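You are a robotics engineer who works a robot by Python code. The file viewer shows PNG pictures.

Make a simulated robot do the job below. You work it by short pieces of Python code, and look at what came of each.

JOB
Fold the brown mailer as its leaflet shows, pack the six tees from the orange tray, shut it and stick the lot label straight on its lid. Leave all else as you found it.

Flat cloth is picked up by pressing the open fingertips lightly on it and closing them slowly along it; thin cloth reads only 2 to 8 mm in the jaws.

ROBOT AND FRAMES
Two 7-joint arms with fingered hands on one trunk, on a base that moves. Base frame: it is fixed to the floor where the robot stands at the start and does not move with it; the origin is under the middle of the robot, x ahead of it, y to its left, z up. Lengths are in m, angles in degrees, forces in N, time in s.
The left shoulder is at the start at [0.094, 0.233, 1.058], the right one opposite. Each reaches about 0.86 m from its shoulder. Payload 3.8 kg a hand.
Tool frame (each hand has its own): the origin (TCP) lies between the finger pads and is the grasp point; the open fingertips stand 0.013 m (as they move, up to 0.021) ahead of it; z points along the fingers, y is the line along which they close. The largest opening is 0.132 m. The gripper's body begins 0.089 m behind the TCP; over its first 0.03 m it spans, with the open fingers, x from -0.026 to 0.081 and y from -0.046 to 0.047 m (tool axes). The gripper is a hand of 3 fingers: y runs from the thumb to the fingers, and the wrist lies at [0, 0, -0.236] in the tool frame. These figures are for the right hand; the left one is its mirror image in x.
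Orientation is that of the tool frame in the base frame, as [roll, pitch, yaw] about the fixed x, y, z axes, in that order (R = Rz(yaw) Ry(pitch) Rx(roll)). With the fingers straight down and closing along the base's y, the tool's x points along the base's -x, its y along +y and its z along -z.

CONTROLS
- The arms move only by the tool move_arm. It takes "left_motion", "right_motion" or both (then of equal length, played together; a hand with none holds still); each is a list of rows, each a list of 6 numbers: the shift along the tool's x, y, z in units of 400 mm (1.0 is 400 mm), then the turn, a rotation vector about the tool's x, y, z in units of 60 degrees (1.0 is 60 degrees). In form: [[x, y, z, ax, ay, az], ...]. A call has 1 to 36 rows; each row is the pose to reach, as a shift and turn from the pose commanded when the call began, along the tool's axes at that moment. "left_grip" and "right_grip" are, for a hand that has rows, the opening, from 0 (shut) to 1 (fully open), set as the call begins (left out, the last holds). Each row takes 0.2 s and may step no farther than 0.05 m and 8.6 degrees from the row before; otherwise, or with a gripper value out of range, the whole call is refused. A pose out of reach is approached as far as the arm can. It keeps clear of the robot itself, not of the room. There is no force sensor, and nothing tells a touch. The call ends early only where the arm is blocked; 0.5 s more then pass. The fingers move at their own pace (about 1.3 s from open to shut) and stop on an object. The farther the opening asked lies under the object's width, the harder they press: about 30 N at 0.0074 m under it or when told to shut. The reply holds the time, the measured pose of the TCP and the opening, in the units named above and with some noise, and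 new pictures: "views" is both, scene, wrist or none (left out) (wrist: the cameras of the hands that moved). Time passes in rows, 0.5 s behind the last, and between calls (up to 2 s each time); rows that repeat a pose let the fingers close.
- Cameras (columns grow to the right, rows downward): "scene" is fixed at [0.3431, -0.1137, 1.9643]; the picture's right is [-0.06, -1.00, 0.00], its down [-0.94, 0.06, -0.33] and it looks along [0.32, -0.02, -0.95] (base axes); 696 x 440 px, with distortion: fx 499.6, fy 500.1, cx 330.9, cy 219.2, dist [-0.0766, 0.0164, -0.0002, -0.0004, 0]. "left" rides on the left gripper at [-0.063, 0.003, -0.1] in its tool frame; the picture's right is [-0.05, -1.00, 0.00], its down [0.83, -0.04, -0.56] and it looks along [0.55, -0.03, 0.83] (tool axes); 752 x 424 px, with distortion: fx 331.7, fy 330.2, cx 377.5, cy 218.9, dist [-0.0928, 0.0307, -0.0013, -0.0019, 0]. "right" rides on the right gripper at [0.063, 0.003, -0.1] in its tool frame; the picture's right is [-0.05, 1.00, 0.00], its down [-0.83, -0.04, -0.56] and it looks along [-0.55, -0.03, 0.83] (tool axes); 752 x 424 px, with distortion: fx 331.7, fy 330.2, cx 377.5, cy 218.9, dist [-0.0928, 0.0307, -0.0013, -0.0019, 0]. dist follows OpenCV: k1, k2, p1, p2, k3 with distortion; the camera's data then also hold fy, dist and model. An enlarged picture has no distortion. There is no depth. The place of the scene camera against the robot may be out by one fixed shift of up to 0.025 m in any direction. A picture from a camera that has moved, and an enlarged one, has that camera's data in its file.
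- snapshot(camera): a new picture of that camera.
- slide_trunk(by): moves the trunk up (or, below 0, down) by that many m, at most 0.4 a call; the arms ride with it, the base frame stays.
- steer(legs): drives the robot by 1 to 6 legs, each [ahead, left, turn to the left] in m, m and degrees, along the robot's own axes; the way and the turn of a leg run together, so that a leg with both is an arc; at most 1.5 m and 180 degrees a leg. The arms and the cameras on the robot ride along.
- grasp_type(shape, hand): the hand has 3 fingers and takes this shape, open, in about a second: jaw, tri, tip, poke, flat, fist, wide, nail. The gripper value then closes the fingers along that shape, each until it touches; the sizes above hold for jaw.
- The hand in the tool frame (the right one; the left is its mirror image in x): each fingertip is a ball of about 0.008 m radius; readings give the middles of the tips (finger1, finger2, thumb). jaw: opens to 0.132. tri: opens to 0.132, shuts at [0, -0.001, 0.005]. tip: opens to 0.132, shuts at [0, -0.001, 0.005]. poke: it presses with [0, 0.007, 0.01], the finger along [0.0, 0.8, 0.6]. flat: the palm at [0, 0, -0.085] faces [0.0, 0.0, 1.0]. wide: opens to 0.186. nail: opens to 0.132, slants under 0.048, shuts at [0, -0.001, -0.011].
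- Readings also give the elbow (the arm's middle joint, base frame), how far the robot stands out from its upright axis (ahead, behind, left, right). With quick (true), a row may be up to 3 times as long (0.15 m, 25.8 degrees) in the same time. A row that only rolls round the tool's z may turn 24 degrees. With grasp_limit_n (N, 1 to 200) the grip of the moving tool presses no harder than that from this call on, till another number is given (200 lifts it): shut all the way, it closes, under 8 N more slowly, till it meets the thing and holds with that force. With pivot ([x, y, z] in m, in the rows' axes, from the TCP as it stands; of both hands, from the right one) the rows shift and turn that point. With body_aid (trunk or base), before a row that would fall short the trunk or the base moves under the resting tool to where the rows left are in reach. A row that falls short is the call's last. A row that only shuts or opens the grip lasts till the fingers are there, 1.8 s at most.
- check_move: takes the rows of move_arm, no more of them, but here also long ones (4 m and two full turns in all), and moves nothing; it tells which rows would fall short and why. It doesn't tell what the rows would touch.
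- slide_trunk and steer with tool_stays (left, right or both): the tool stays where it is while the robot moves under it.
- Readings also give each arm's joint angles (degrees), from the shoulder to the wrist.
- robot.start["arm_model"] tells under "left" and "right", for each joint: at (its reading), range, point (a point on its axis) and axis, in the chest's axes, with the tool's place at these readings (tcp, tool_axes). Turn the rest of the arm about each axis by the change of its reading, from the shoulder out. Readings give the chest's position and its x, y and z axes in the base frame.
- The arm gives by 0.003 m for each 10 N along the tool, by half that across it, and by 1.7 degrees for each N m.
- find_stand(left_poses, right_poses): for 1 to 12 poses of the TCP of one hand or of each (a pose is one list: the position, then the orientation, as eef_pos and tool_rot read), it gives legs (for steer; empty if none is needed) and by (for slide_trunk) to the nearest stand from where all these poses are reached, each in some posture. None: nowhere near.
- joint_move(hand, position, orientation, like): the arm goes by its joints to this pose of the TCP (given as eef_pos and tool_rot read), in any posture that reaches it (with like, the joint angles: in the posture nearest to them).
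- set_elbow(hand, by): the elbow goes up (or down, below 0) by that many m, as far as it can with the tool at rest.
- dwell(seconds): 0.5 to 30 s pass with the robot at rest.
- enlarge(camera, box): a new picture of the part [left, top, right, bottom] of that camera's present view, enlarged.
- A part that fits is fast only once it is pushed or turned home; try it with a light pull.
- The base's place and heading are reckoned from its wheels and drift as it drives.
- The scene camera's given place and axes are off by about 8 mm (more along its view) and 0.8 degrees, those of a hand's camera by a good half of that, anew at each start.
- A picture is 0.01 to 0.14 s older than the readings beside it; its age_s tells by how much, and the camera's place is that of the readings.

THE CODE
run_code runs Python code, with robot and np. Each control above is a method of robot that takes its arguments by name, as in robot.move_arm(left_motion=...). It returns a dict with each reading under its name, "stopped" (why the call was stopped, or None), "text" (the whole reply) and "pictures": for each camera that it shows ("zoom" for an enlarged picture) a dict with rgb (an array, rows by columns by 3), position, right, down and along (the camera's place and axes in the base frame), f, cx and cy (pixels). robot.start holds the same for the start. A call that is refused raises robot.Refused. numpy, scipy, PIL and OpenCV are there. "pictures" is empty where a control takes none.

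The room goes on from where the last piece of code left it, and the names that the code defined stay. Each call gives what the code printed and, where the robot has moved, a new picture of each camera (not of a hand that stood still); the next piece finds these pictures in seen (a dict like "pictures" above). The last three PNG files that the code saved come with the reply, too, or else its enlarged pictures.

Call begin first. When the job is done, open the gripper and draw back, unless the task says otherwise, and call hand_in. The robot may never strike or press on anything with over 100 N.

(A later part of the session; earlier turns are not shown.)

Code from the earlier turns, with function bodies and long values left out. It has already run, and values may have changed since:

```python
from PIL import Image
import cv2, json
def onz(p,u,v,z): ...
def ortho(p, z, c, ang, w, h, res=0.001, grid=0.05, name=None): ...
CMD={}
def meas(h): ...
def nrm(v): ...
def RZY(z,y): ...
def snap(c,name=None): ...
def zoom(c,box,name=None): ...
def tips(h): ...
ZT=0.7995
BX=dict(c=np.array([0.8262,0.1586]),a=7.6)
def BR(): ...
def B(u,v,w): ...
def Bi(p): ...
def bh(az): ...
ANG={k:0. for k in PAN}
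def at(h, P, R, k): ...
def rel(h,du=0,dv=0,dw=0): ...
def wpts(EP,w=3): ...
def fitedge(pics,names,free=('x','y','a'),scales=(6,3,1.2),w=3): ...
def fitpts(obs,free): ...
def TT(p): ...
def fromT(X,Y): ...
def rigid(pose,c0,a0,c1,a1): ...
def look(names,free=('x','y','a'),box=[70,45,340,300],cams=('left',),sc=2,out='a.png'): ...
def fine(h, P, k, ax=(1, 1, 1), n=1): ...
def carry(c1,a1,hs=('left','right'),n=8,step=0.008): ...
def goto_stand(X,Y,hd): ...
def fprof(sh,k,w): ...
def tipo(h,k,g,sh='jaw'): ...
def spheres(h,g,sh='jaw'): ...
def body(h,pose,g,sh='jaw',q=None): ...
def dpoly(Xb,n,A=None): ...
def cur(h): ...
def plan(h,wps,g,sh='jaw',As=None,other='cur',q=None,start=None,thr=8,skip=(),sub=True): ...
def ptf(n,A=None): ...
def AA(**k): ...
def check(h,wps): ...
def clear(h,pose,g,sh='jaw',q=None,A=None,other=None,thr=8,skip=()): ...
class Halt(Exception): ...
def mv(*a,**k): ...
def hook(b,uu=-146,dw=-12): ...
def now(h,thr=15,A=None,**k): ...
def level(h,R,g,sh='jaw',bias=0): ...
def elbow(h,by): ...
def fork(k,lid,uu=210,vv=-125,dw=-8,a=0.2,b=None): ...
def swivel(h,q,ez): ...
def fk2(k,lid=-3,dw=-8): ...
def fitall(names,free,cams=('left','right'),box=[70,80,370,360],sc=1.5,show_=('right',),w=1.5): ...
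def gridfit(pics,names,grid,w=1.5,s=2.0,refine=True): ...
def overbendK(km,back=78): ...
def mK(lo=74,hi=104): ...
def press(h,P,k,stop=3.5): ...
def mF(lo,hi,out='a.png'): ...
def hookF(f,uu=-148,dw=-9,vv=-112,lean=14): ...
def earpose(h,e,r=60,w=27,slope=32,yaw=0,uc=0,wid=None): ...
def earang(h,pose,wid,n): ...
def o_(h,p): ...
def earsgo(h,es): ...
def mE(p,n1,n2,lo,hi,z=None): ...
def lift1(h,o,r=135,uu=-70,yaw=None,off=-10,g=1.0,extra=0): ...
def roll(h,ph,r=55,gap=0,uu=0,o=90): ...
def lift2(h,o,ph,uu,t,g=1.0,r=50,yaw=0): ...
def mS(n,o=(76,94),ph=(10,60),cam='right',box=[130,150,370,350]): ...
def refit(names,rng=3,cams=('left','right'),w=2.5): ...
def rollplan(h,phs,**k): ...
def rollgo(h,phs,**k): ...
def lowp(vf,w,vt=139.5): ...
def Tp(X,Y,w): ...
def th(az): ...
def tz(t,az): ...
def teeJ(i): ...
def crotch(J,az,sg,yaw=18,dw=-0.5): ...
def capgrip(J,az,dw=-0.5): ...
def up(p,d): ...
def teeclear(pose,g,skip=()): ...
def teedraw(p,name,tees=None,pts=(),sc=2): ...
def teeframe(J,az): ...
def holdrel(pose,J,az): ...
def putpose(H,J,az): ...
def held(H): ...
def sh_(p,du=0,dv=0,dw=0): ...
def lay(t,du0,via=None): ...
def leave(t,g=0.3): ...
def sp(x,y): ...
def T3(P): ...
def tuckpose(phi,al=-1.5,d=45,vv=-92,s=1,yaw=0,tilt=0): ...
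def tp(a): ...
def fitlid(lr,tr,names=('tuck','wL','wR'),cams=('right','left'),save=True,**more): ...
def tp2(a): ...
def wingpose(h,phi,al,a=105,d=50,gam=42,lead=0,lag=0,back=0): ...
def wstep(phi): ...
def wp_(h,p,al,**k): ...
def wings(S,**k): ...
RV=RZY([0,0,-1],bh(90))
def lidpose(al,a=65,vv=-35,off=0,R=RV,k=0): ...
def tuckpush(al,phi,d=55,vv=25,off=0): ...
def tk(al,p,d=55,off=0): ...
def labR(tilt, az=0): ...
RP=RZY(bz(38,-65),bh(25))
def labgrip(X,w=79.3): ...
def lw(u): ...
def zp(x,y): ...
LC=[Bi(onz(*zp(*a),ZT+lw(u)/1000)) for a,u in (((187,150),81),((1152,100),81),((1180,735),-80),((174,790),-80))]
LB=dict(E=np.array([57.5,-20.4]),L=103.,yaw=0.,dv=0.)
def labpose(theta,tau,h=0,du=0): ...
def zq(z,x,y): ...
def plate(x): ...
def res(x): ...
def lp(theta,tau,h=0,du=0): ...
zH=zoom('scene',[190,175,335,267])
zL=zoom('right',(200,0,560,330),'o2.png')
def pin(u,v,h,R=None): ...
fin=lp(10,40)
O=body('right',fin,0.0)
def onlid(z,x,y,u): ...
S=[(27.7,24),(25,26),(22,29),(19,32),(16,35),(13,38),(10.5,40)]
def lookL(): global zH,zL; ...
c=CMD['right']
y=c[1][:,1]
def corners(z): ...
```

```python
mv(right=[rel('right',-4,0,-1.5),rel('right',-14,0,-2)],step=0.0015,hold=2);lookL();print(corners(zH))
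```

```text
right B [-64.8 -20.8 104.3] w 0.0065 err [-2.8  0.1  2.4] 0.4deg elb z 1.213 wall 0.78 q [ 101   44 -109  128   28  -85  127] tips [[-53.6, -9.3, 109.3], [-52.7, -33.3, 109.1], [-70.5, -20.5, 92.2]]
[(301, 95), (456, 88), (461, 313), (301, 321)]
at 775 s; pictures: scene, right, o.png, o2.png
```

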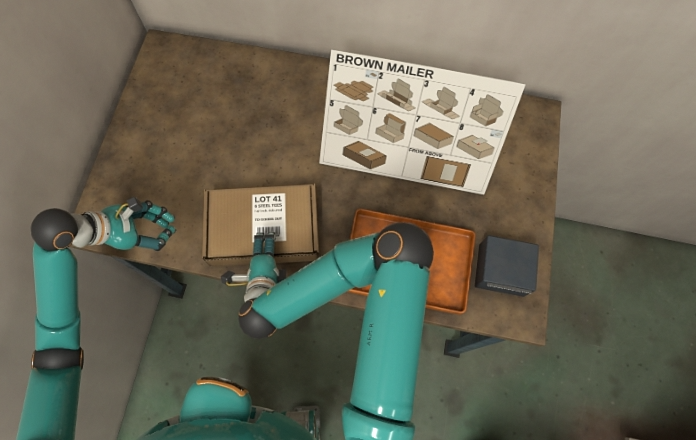

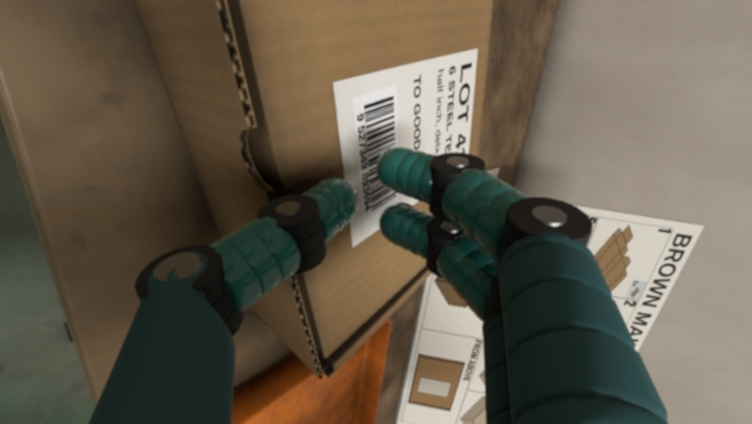

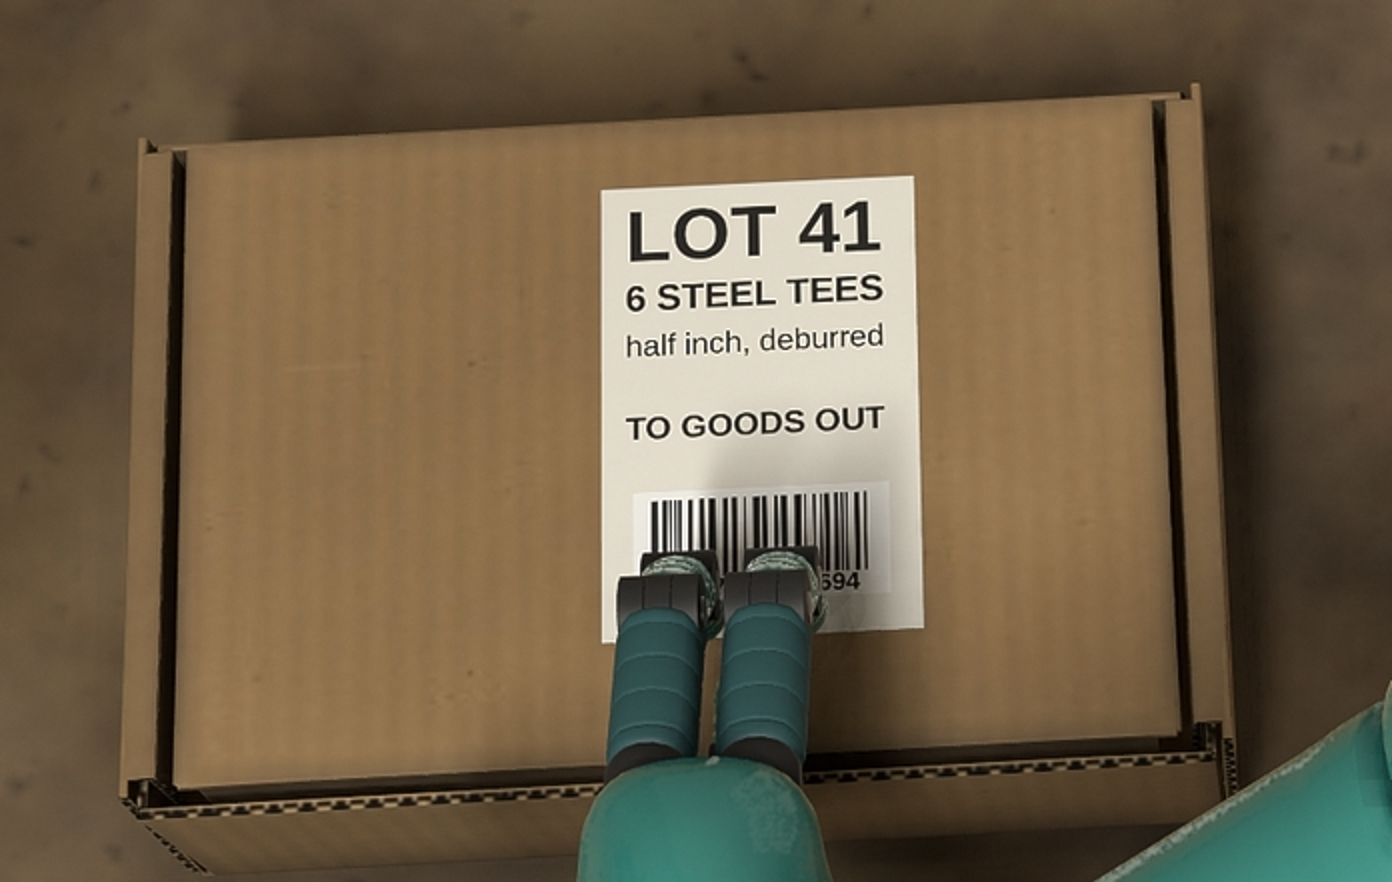

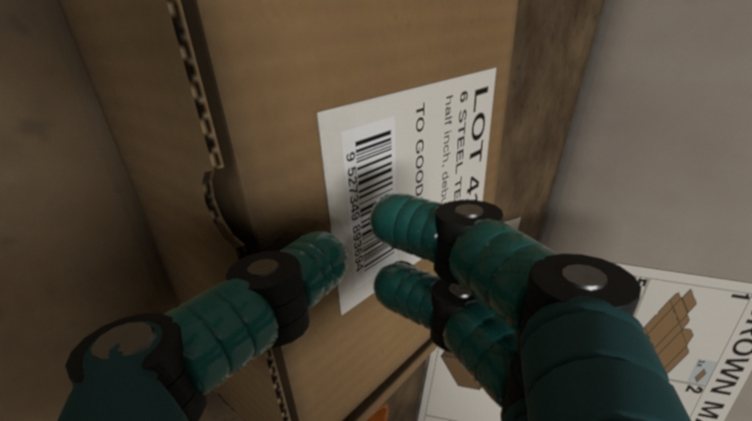

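```python
def labmeas(pts):
    P=np.array([onlid(zH,x,y,u)[:2] for (x,y),u in zip(pts,(58,58,-55,-55))]);L=np.array(LC)[:,:2]
    def ang(Q): 
        a=(Q[0]-Q[3])+(Q[1]-Q[2]);b=(Q[0]-Q[1])+(Q[3]-Q[2]);return np.degrees(np.arctan2(a[1],a[0])),np.degrees(np.arctan2(-b[0],b[1]))
    print(P.tolist(),'centre vs lid',np.round(P.mean(0)-L.mean(0),1),'angles label',np.round(ang(P),2),'lid',np.round(ang(L),2))
labmeas([(601,190),(914,176),(924,628),(602,643)])
```

```text
[[61.5, 14.9], [60.2, -61.4], [-54.1, -59.8], [-52.9, 16.3]] centre vs lid [  6.4 -20.9] angles label [-0.75 -0.94] lid [-0.46 -0.46]
at 775 s; pictures: none, as the robot has not moved
```

```python
RD=RZY(nrm(np.array([0,0,-1.])+BR()@[-0.026,0,0]),bh(-0.5))
RD=RZY(BR()@np.array([0.026,0,-1]),bh(-0.5))
def padpose(u,v,h): return (B(u,v,lw(u)+0.5+8.5+4.7+h),RD)
wp=[rel('right',0,0,30),padpose(4,-22,45),padpose(4,-22,6)]
plan('right',wp,0.55,thr=12);check('right',wp)
mv(right=wp[:1],step=0.01,quiet=True)
mv(right=wp[1:],rg=0.55,step=0.015,hold=2,grasp_limit_n=200)
lookL();print(corners(zH))
```

```text
0 ok [ 104   46 -107  130   32  -84  125] ez 1.24 wall 0.79 {'F:thtip': -9, 'F:th': -4, 'lid:thtip': 1, 'lid:th': 7, 'tuck:thtip': 1, 'tuck:th': 7}
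1 ok [106  43 -96  78 105 -73  58] ez 1.25 wall 0.77 {'F:thtip': 9, 'F:th': 11}
2 ok [103  41 -97  78 103 -70  58] ez 1.23 wall 0.76 {'lid:f1tip': 7, 'lid:f2tip': 7, 'lid:thtip': 8, 'lid:f1': 11, 'lid:f2': 11}
every row is in reach
right fingertips at the last pose, as now bent (base frame): [[0.733, 0.002, 0.896], [0.733, -0.022, 0.895], [0.709, -0.009, 0.897]]
right B [  1.8 -20.8 101.3] w 0.0727 err [-2.2  1.2  2.7] 0.3deg elb z 1.232 wall 0.76 q [103  42 -98  79 102 -70  59] tips [[45.3, -9.4, 97.4], [46.1, -33.4, 96.5], [-44.1, -20.2, 96.1]]
[(301, 208), (464, 175), (461, 313), (301, 321)]
at 779 s; pictures: scene, right, o.png, o2.png
```

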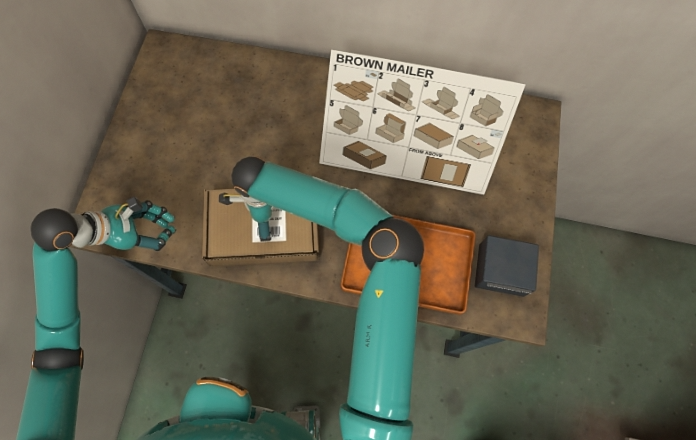

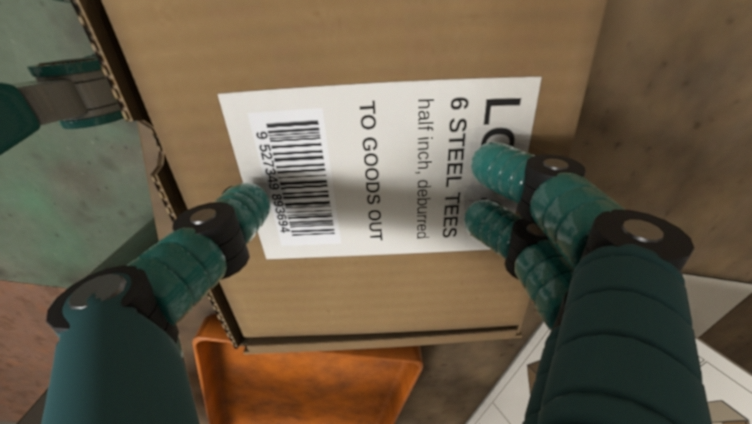

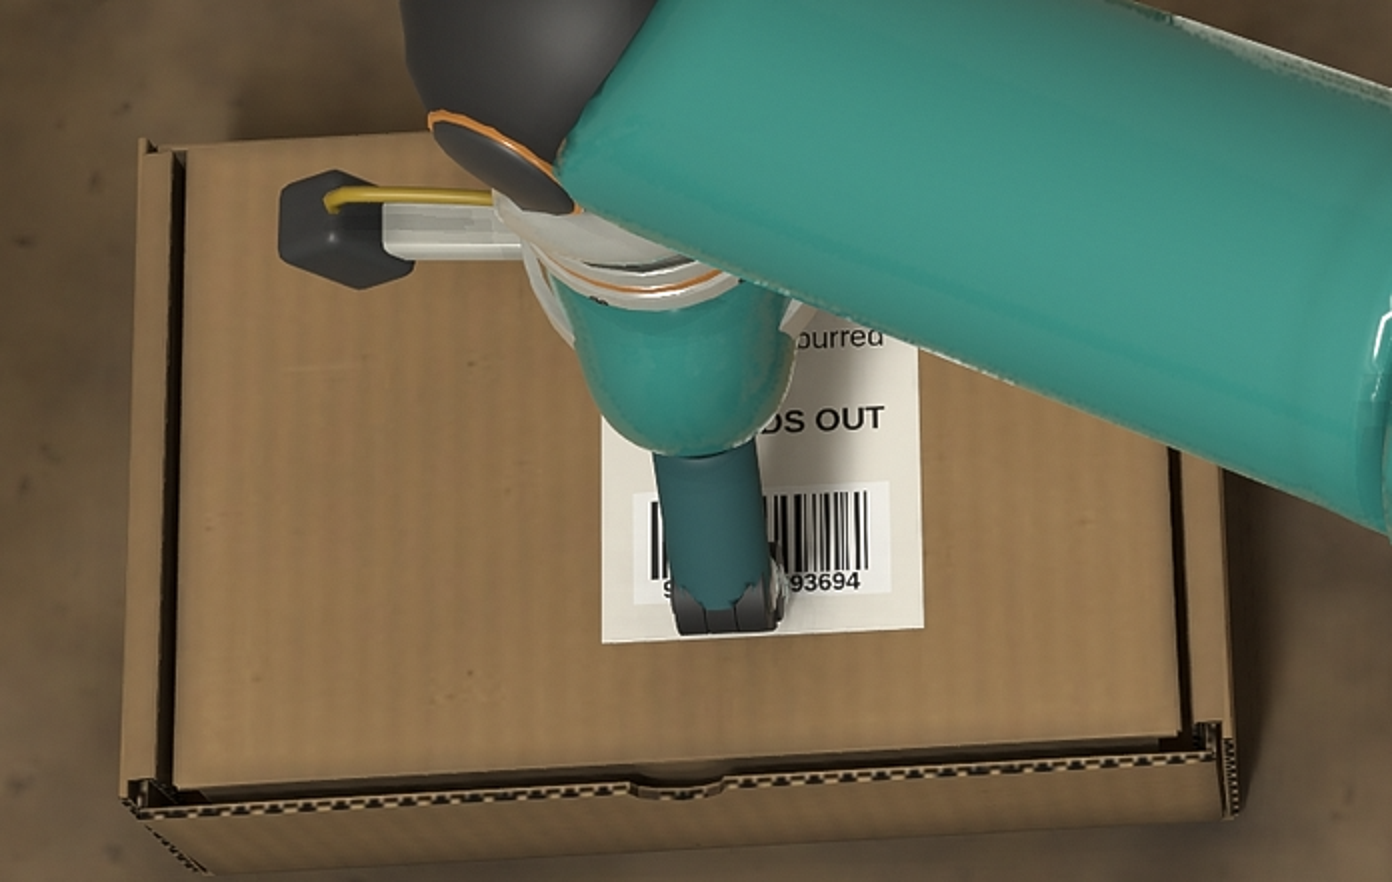

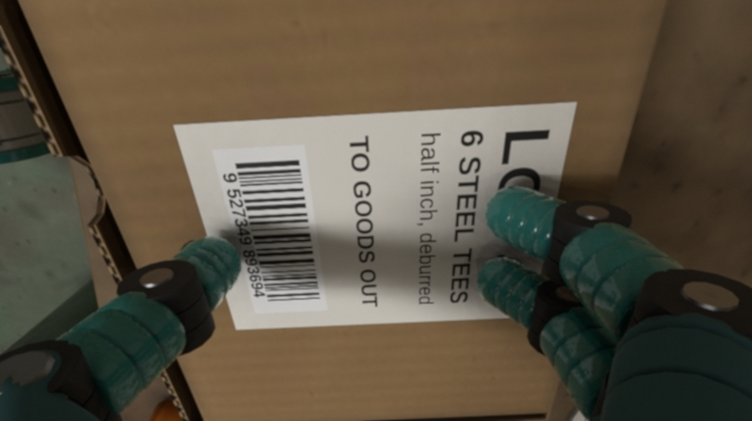

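```python
mv(right=[rel('right',2,0,-5)],step=0.003,hold=1,quiet=True)
def stepdown(n,d=1.0,stop=None):
    for i in range(n):
        mv(right=[rel('right',0,0,-d)],hold=1,quiet=True)
        p,R=meas('right');e=(p-CMD['right'][0])@BR()*1000;print(np.round(e,1),'tips',Bi(tips('right'))[:,[0,2]].tolist())
stepdown(4)
mv(right=[rel('right',-5,0,0)],step=0.001,hold=1)
lookL();print(corners(zH))
```

```text
[-3.2  0.1  2.7] tips [[46.3, 91.4], [47.1, 90.5], [-43.1, 90.1]]
[-2.4 -0.4  2.6] tips [[47.1, 90.3], [46.8, 89.1], [-42.3, 88.9]]
[-2.7 -0.4  3.4] tips [[46.8, 90.2], [47.2, 90.1], [-42.6, 88.7]]
[-2.8 -0.4  4.2] tips [[46.7, 90.0], [47.1, 89.9], [-42.7, 88.5]]
right B [ -1.9 -21.3  93.9] w 0.0701 err [-2.9  0.7  4.3] 0.5deg elb z 1.226 wall 0.76 q [103  42 -98  80 101 -69  60] tips [[42.2, -10.3, 90.0], [42.0, -33.2, 90.1], [-46.0, -21.0, 88.5]]
[(435, 178), (464, 187), (461, 313), (395, 316)]
at 783 s; pictures: scene, right, o.png, o2.png
```

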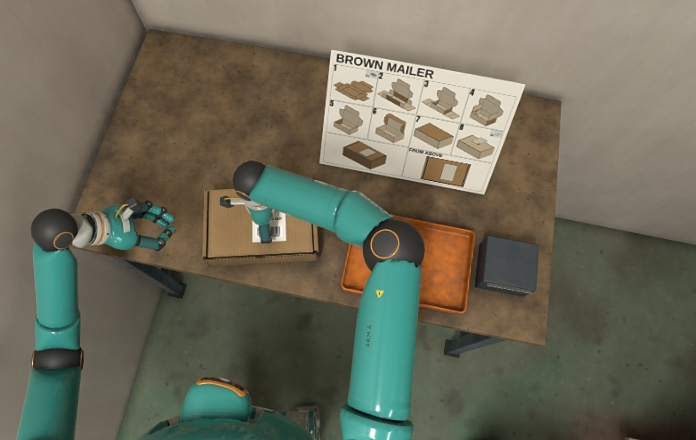

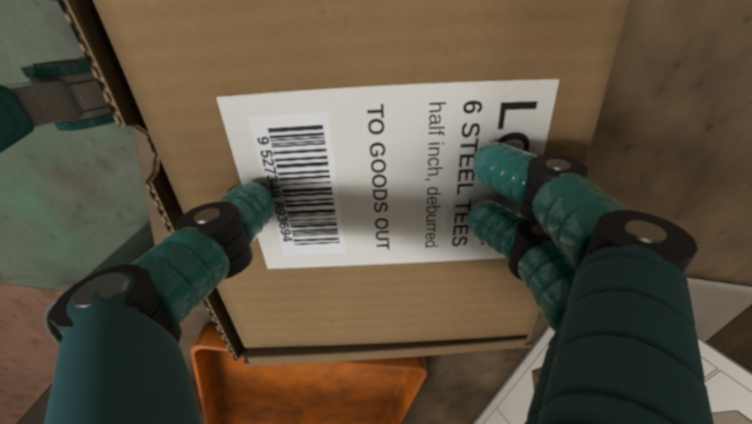

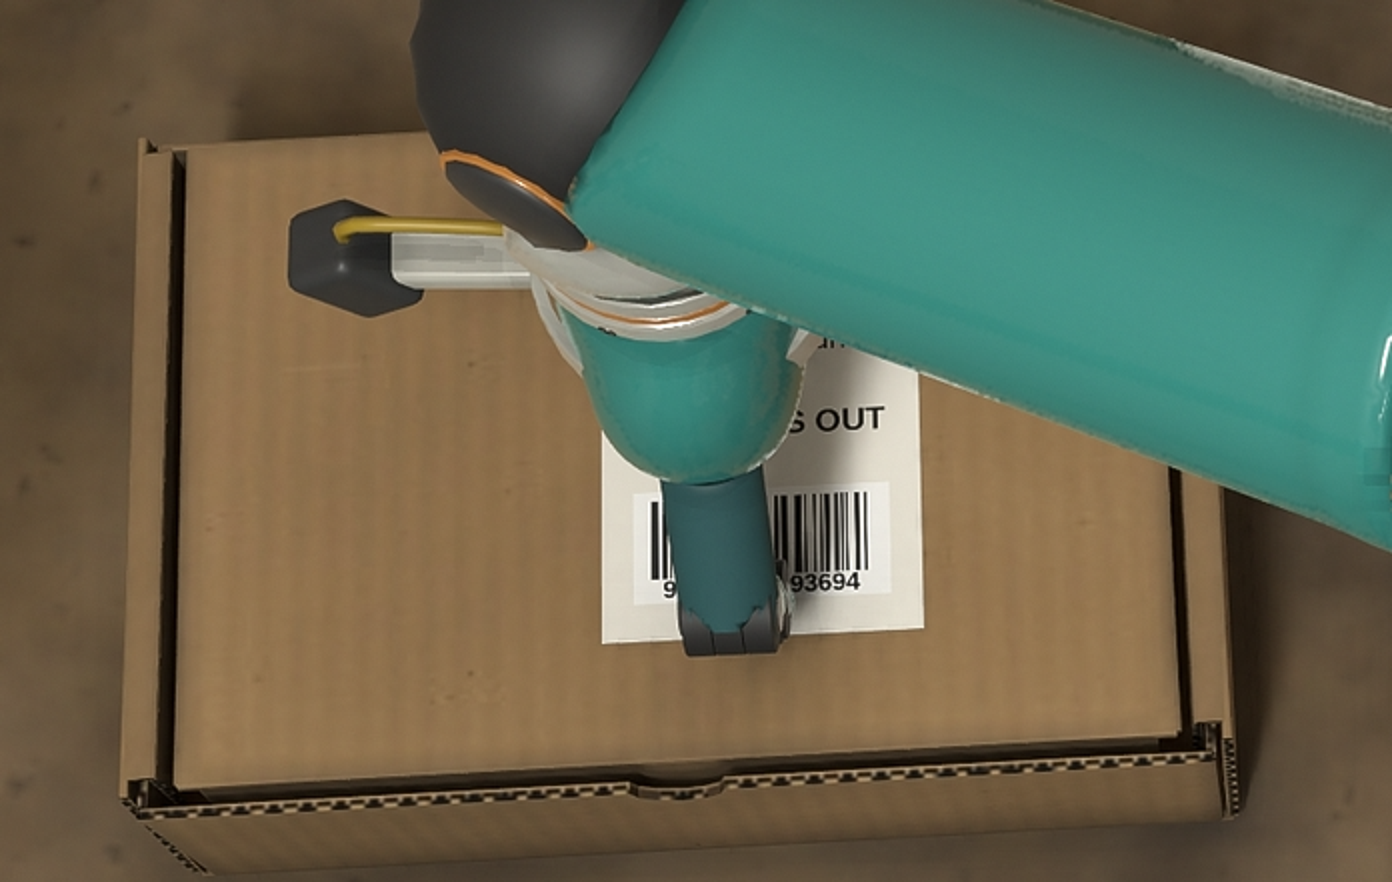

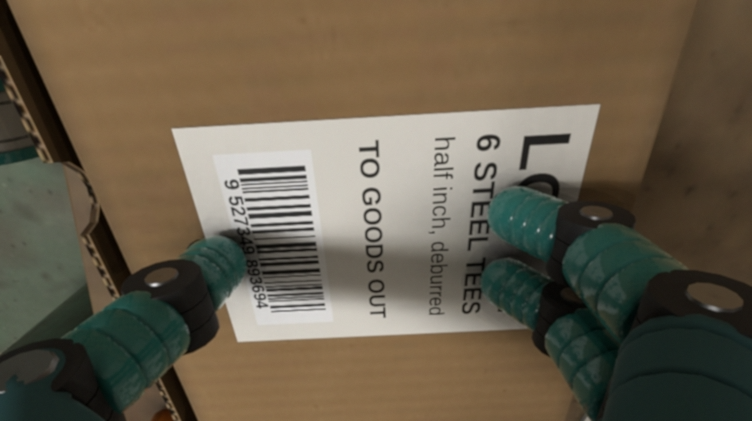

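```python
def pp2(u,v,w): return (B(u,v,w),RD)
def dab(u,v,g,w=87.2,hold=3):
    mv(right=[(np.r_[CMD['right'][0][:2],ZT+0.099],RD)],step=0.008,quiet=True)
    mv(right=[pp2(u,v,99)],rg=g,step=0.015,hold=1,quiet=True)
    mv(right=[pp2(u,v,92),pp2(u,v,w)],step=0.003,hold=hold,quiet=True)
    p,R=meas('right');print((u,v,g),'give',np.round((p-CMD['right'][0])@BR()*1000,1),'tips',Bi(tips('right')).tolist())
for v in (-22,-3,-42): dab(6.5,v,0.6)
for v in (-42,-22,-3): dab(6.5,v,0.25)
dab(6.5,-22,0.03,87.8)
mv(right=[rel('right',0,0,15),rel('right',0,0,60)],step=0.015,hold=1)
```

```text
(6.5, -22, 0.6) give [-2.8 -0.5  6.8] tips [[51.2, -10.7, 90.9], [50.8, -34.5, 90.3], [-45.0, -22.5, 87.8]]
(6.5, -3, 0.6) give [-2.4 -0.6  7.4] tips [[51.7, 8.2, 91.4], [50.5, -16.4, 91.1], [-44.6, -3.5, 88.5]]
(6.5, -42, 0.6) give [-1.9 -0.1  6.6] tips [[52.7, -30.9, 90.4], [51.4, -53.8, 90.1], [-44.2, -42.1, 87.6]]
(6.5, -42, 0.25) give [-3.2 -0.9  5.5] tips [[26.9, -31.6, 88.2], [26.9, -55.2, 88.3], [-22.3, -42.0, 88.4]]
(6.5, -22, 0.25) give [-3.4 -1.6  5.3] tips [[28.9, -11.5, 88.9], [28.4, -35.8, 88.4], [-22.5, -22.8, 88.1]]
(6.5, -3, 0.25) give [-2.7 -1.1  7.9] tips [[28.4, 7.5, 91.3], [27.8, -15.4, 91.0], [-21.3, -3.6, 89.9]]
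(6.5, -22, 0.03) give [-1.7 -0.6  6.1] tips [[15.4, -10.5, 88.8], [14.8, -34.5, 88.9], [-6.3, -22.7, 89.9]]
right B [  3.5 -23.4 150.3] w 0.0025 err [-3.  -1.4  2.5] 0.4deg elb z 1.252 wall 0.77 q [107  44 -95  79 105 -75  58] tips [[14.0, -11.2, 145.3], [13.5, -35.2, 145.2], [-6.5, -22.8, 145.1]]
at 811 s; pictures: scene, right
```

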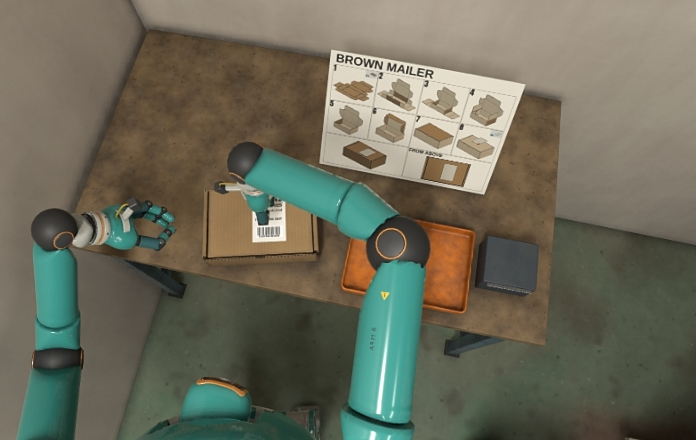

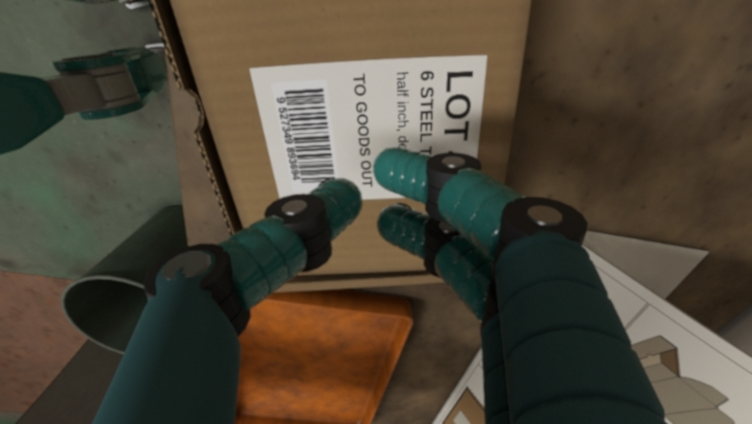

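```python
ANG.update(F=85.5,K=89.5,lid=92)
def fp(u,w=68): return at('right',B(u,-32,w),RV,tipo('right',1,0.03))
wp=[fp(-108,140),fp(-108),fp(-102),fp(-95.5)]
plan('right',wp,0.03,thr=12);check('right',wp)
mv(right=wp[:2],step=0.02,hold=1)
z0=zoom('right',(130,150,620,424),'o.png')
for u in (-102,-99,-97,-95.5):
    mv(right=[fp(u)],step=0.002,hold=1,quiet=True);p,R=meas('right');print(u,np.round((p-CMD['right'][0])@BR()*1000,1),Bi(tips('right'))[1])
z1=zoom('right',(130,150,620,424),'o2.png')
zH=zoom('scene',[190,175,335,267]);Image.fromarray(np.asarray(zH['rgb']).astype('uint8')).resize((1392,882),Image.BICUBIC).save('o3.png')
```

```text
0 ok [105  56 -91 112  98 -74 -12] ez 1.26 wall 0.84 {}
1 ok [ 98  52 -95 110  90 -68 -10] ez 1.22 wall 0.83 {'F:f2tip': 11, 'F:f2': 9}
2 ok [ 98  52 -95 108  91 -68 -11] ez 1.22 wall 0.83 {'F:f2': 3, 'F:f2tip': 5}
3 ok [ 98  52 -95 107  91 -69 -12] ez 1.22 wall 0.83 {'F:f2': -4, 'F:f2tip': -1, 'F:th': 9, 'F:thtip': 11, 'lid:f2': 7, 'lid:f2tip': 9, 'tuck:f2': 7, 'tuck:f2tip': 8}
every row is in reach
right fingertips at the last pose, as now bent (base frame): [[0.598, -0.019, 0.87], [0.622, -0.019, 0.87], [0.61, -0.04, 0.87]]
right B [-122.   -42.4   74.6] w 0.0025 err [-2.  -0.4  1.6] 0.4deg elb z 1.227 wall 0.83 q [ 99  53 -96 111  90 -67 -10] tips [[-134.2, -32.1, 69.2], [-110.2, -32.4, 69.4], [-122.4, -52.5, 69.6]]
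-102 [-3.9 -1.1  3.5] [-106.1  -33.    71.3]
-99 [-2.9 -1.   3.3] [-102.1  -32.9   71.1]
-97 [-2.  -1.2  4.4] [-99.2 -33.1  72.2]
-95.5 [-2.3 -0.9  1.9] [-98.  -32.8  69.7]
at 817 s; pictures: scene, right, o.png, o2.png, o3.png
```

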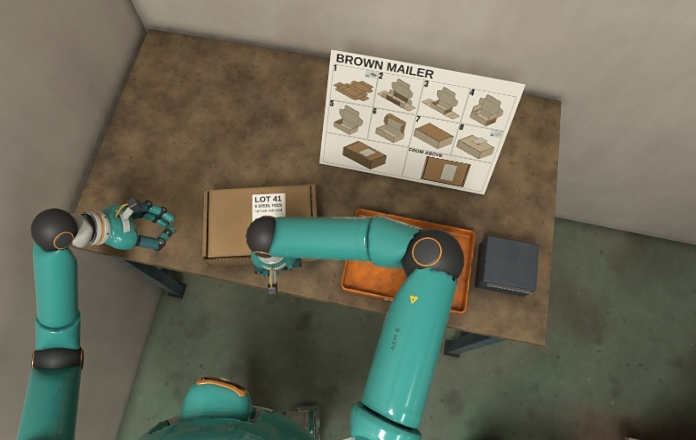

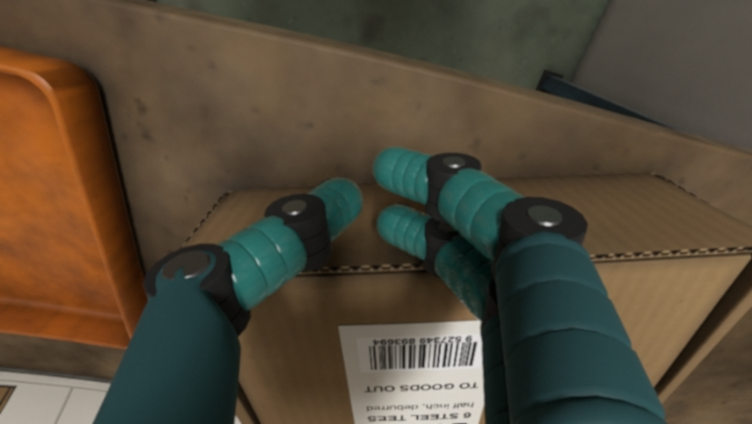

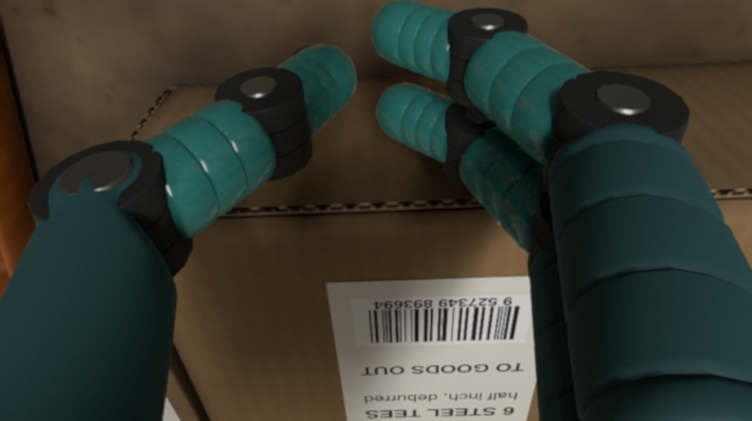

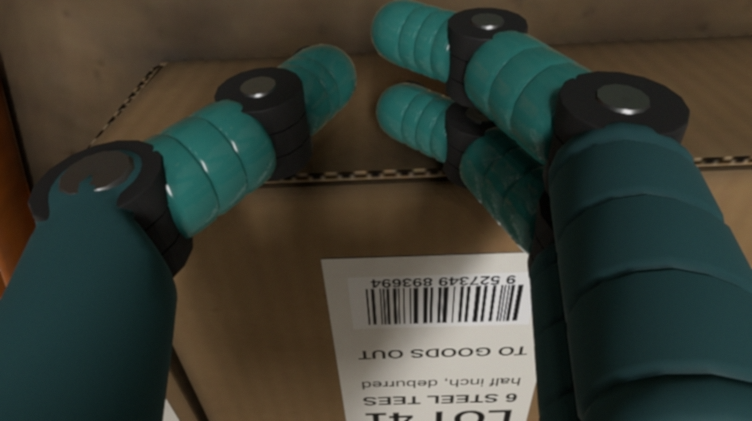

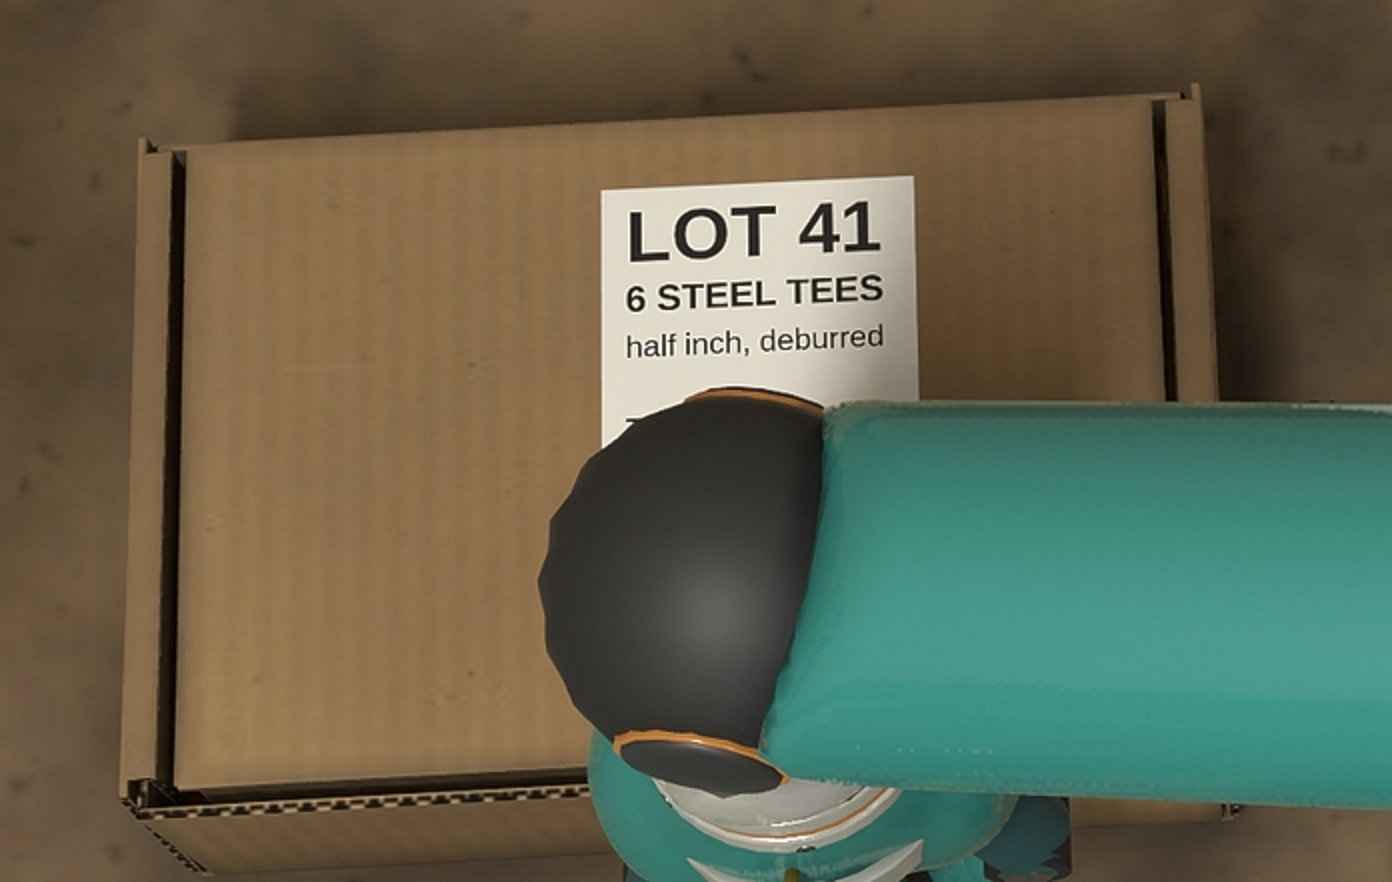

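```python
for u in (-93.5,-92,-90.5):
    mv(right=[fp(u)],step=0.002,hold=1,quiet=True);p,R=meas('right');print(u,np.round((p-CMD['right'][0])@BR()*1000,1),Bi(tips('right'))[1])
zH=zoom('scene',[190,175,335,267]);Image.fromarray(np.asarray(zH['rgb']).astype('uint8')).resize((1392,882),Image.BICUBIC).save('o.png')
mv(right=[fp(-110)],step=0.005,hold=2)
zH=zoom('scene',[190,175,335,267]);Image.fromarray(np.asarray(zH['rgb']).astype('uint8')).resize((1392,882),Image.BICUBIC).save('o2.png')
```

```text
-93.5 [-3.6  0.6  2.3] [-97.2 -31.3  70.1]
-92 [-3.2 -1.4  1.2] [-95.4 -33.3  69. ]
-90.5 [-2.8 -0.8  1.6] [-93.5 -32.8  69.4]
right B [-125.7  -42.6   75.2] w 0.0025 err [-3.7 -0.6  2.2] 0.4deg elb z 1.224 wall 0.83 q [ 99  53 -95 111  90 -68  -9] tips [[-137.9, -32.3, 69.8], [-113.9, -32.6, 70.0], [-126.1, -52.7, 70.2]]
at 820 s; pictures: scene, right, o.png, o2.png
```

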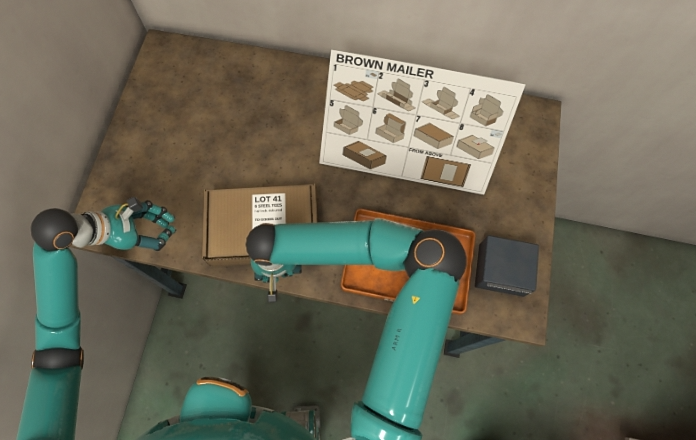

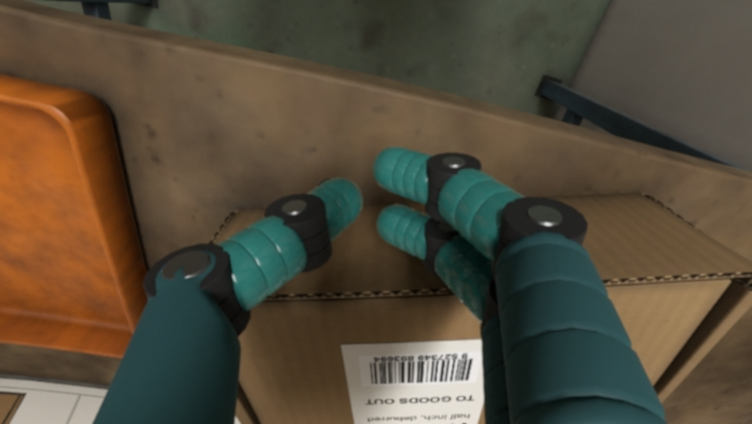

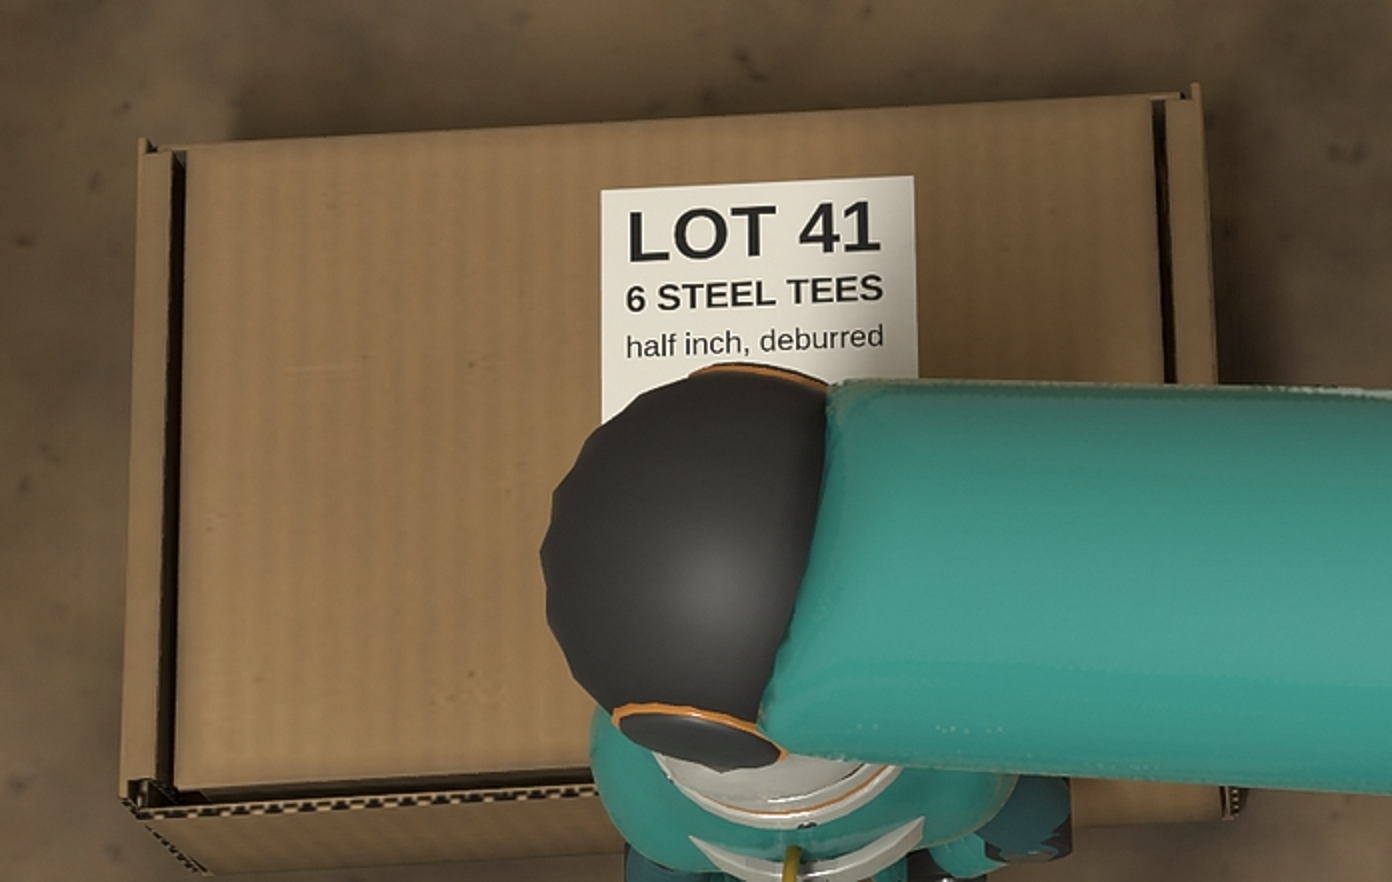

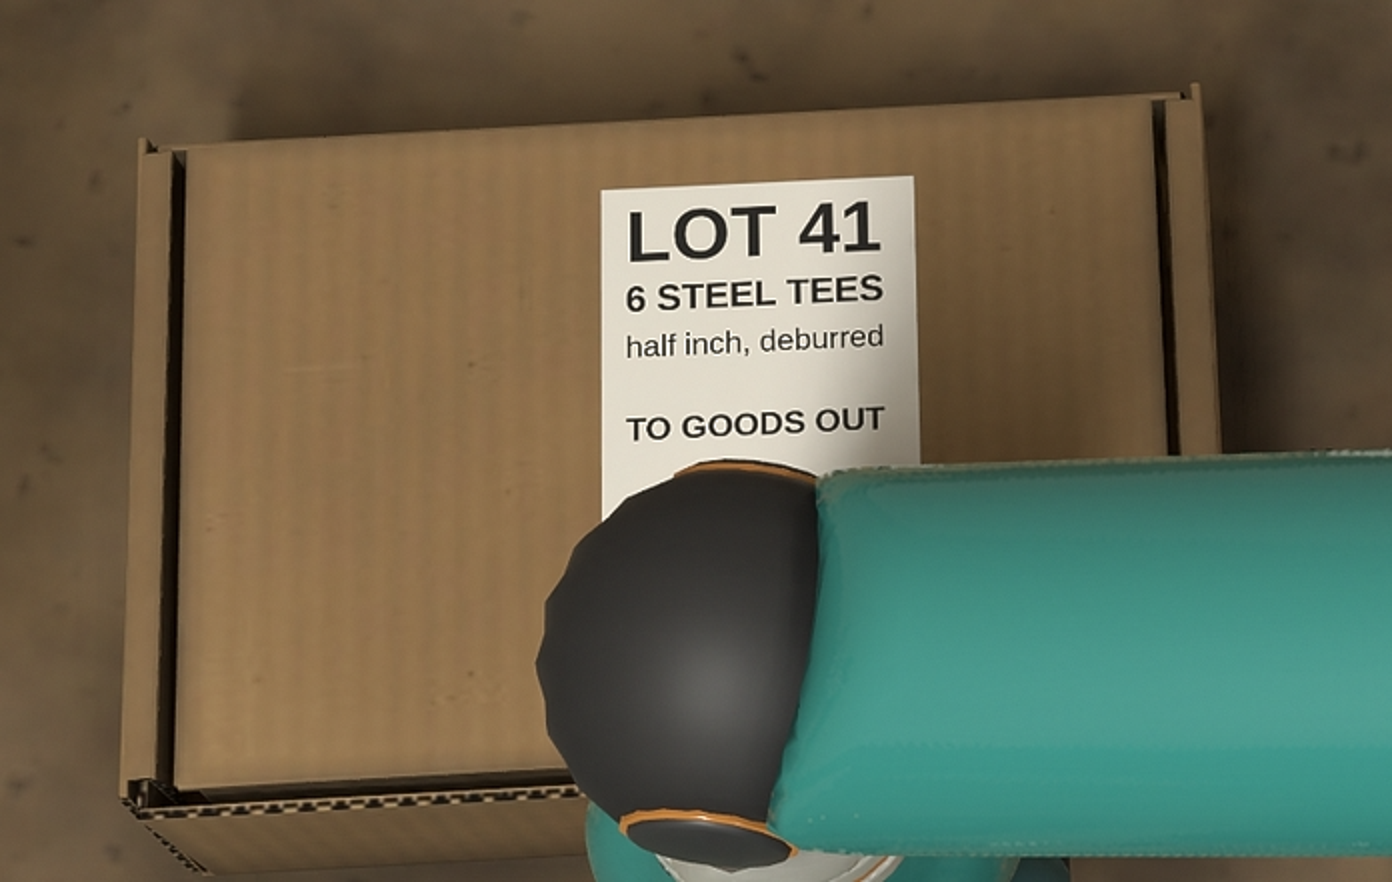

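```python
pr=snap('right','r.png')
ortho(pr,ZT+0.0795,BX['c']+np.array([-0.06,0]),BX['a'],0.28,0.12,res=0.00025,grid=0.01,name='o.png')
print(Bi(onz(pr,341,345,ZT+0.078)),Bi(onz(pr,370,294,ZT+0.0795)),Bi(onz(pr,680,277,ZT+0.0795)),'foot',Bi(onz(pr,645,193,ZT)),Bi(onz(pr,236,210,ZT)))
```

```text
[-49.4 -59.9  78. ] [-84.8 -43.7  79.5] [-83.6  87.8  79.5] foot [-77.9 130.2   0. ] [ -80.9 -129.     0. ]
at 820 s; pictures: r.png, o.png
```

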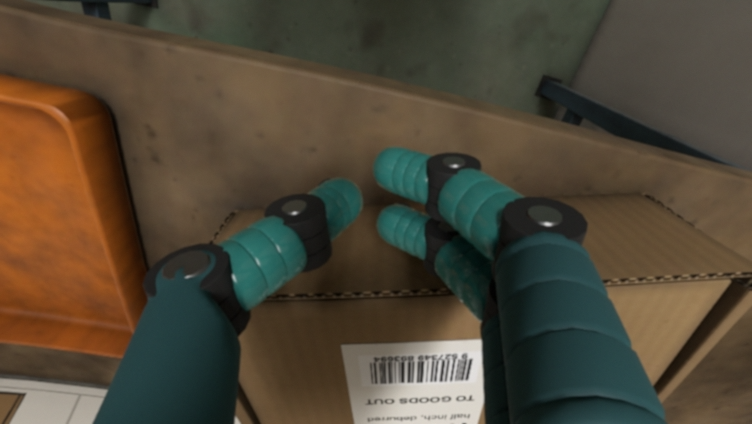

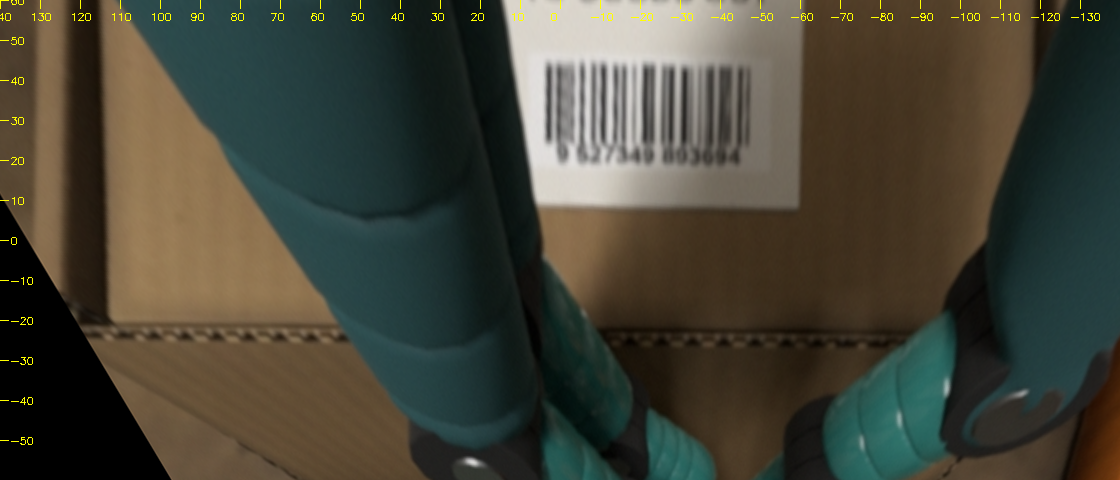

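```python
mv(right=[fp(-92)],step=0.005,quiet=True)
for u in (-89.5,-88,-86.5):
    mv(right=[fp(u)],step=0.002,hold=1,quiet=True);p,R=meas('right');print(u,np.round((p-CMD['right'][0])@BR()*1000,1),Bi(tips('right'))[1])
zH=zoom('scene',[190,175,335,267]);Image.fromarray(np.asarray(zH['rgb']).astype('uint8')).resize((1392,882),Image.BICUBIC).save('o.png')
mv(right=[fp(-110)],step=0.005,hold=2)
zH=zoom('scene',[190,175,335,267]);Image.fromarray(np.asarray(zH['rgb']).astype('uint8')).resize((1392,882),Image.BICUBIC).save('o2.png')
```

```text
-89.5 [-4.6 -2.1  2.8] [-94.1 -34.7  69.3]
-88 [-3.8 -0.9  2.7] [-92.3 -33.   71.1]
-86.5 [-2.5 -1.4  2.4] [-89.5 -33.5  70.8]
right B [-123.7  -43.1   75.2] w 0.0027 err [-1.7 -1.1  2.2] 0.4deg elb z 1.220 wall 0.83 q [ 98  53 -95 111  90 -68  -9] tips [[-135.9, -32.8, 69.8], [-112.2, -33.2, 70.6], [-124.1, -53.2, 70.2]]
at 825 s; pictures: scene, o.png, o2.png
```

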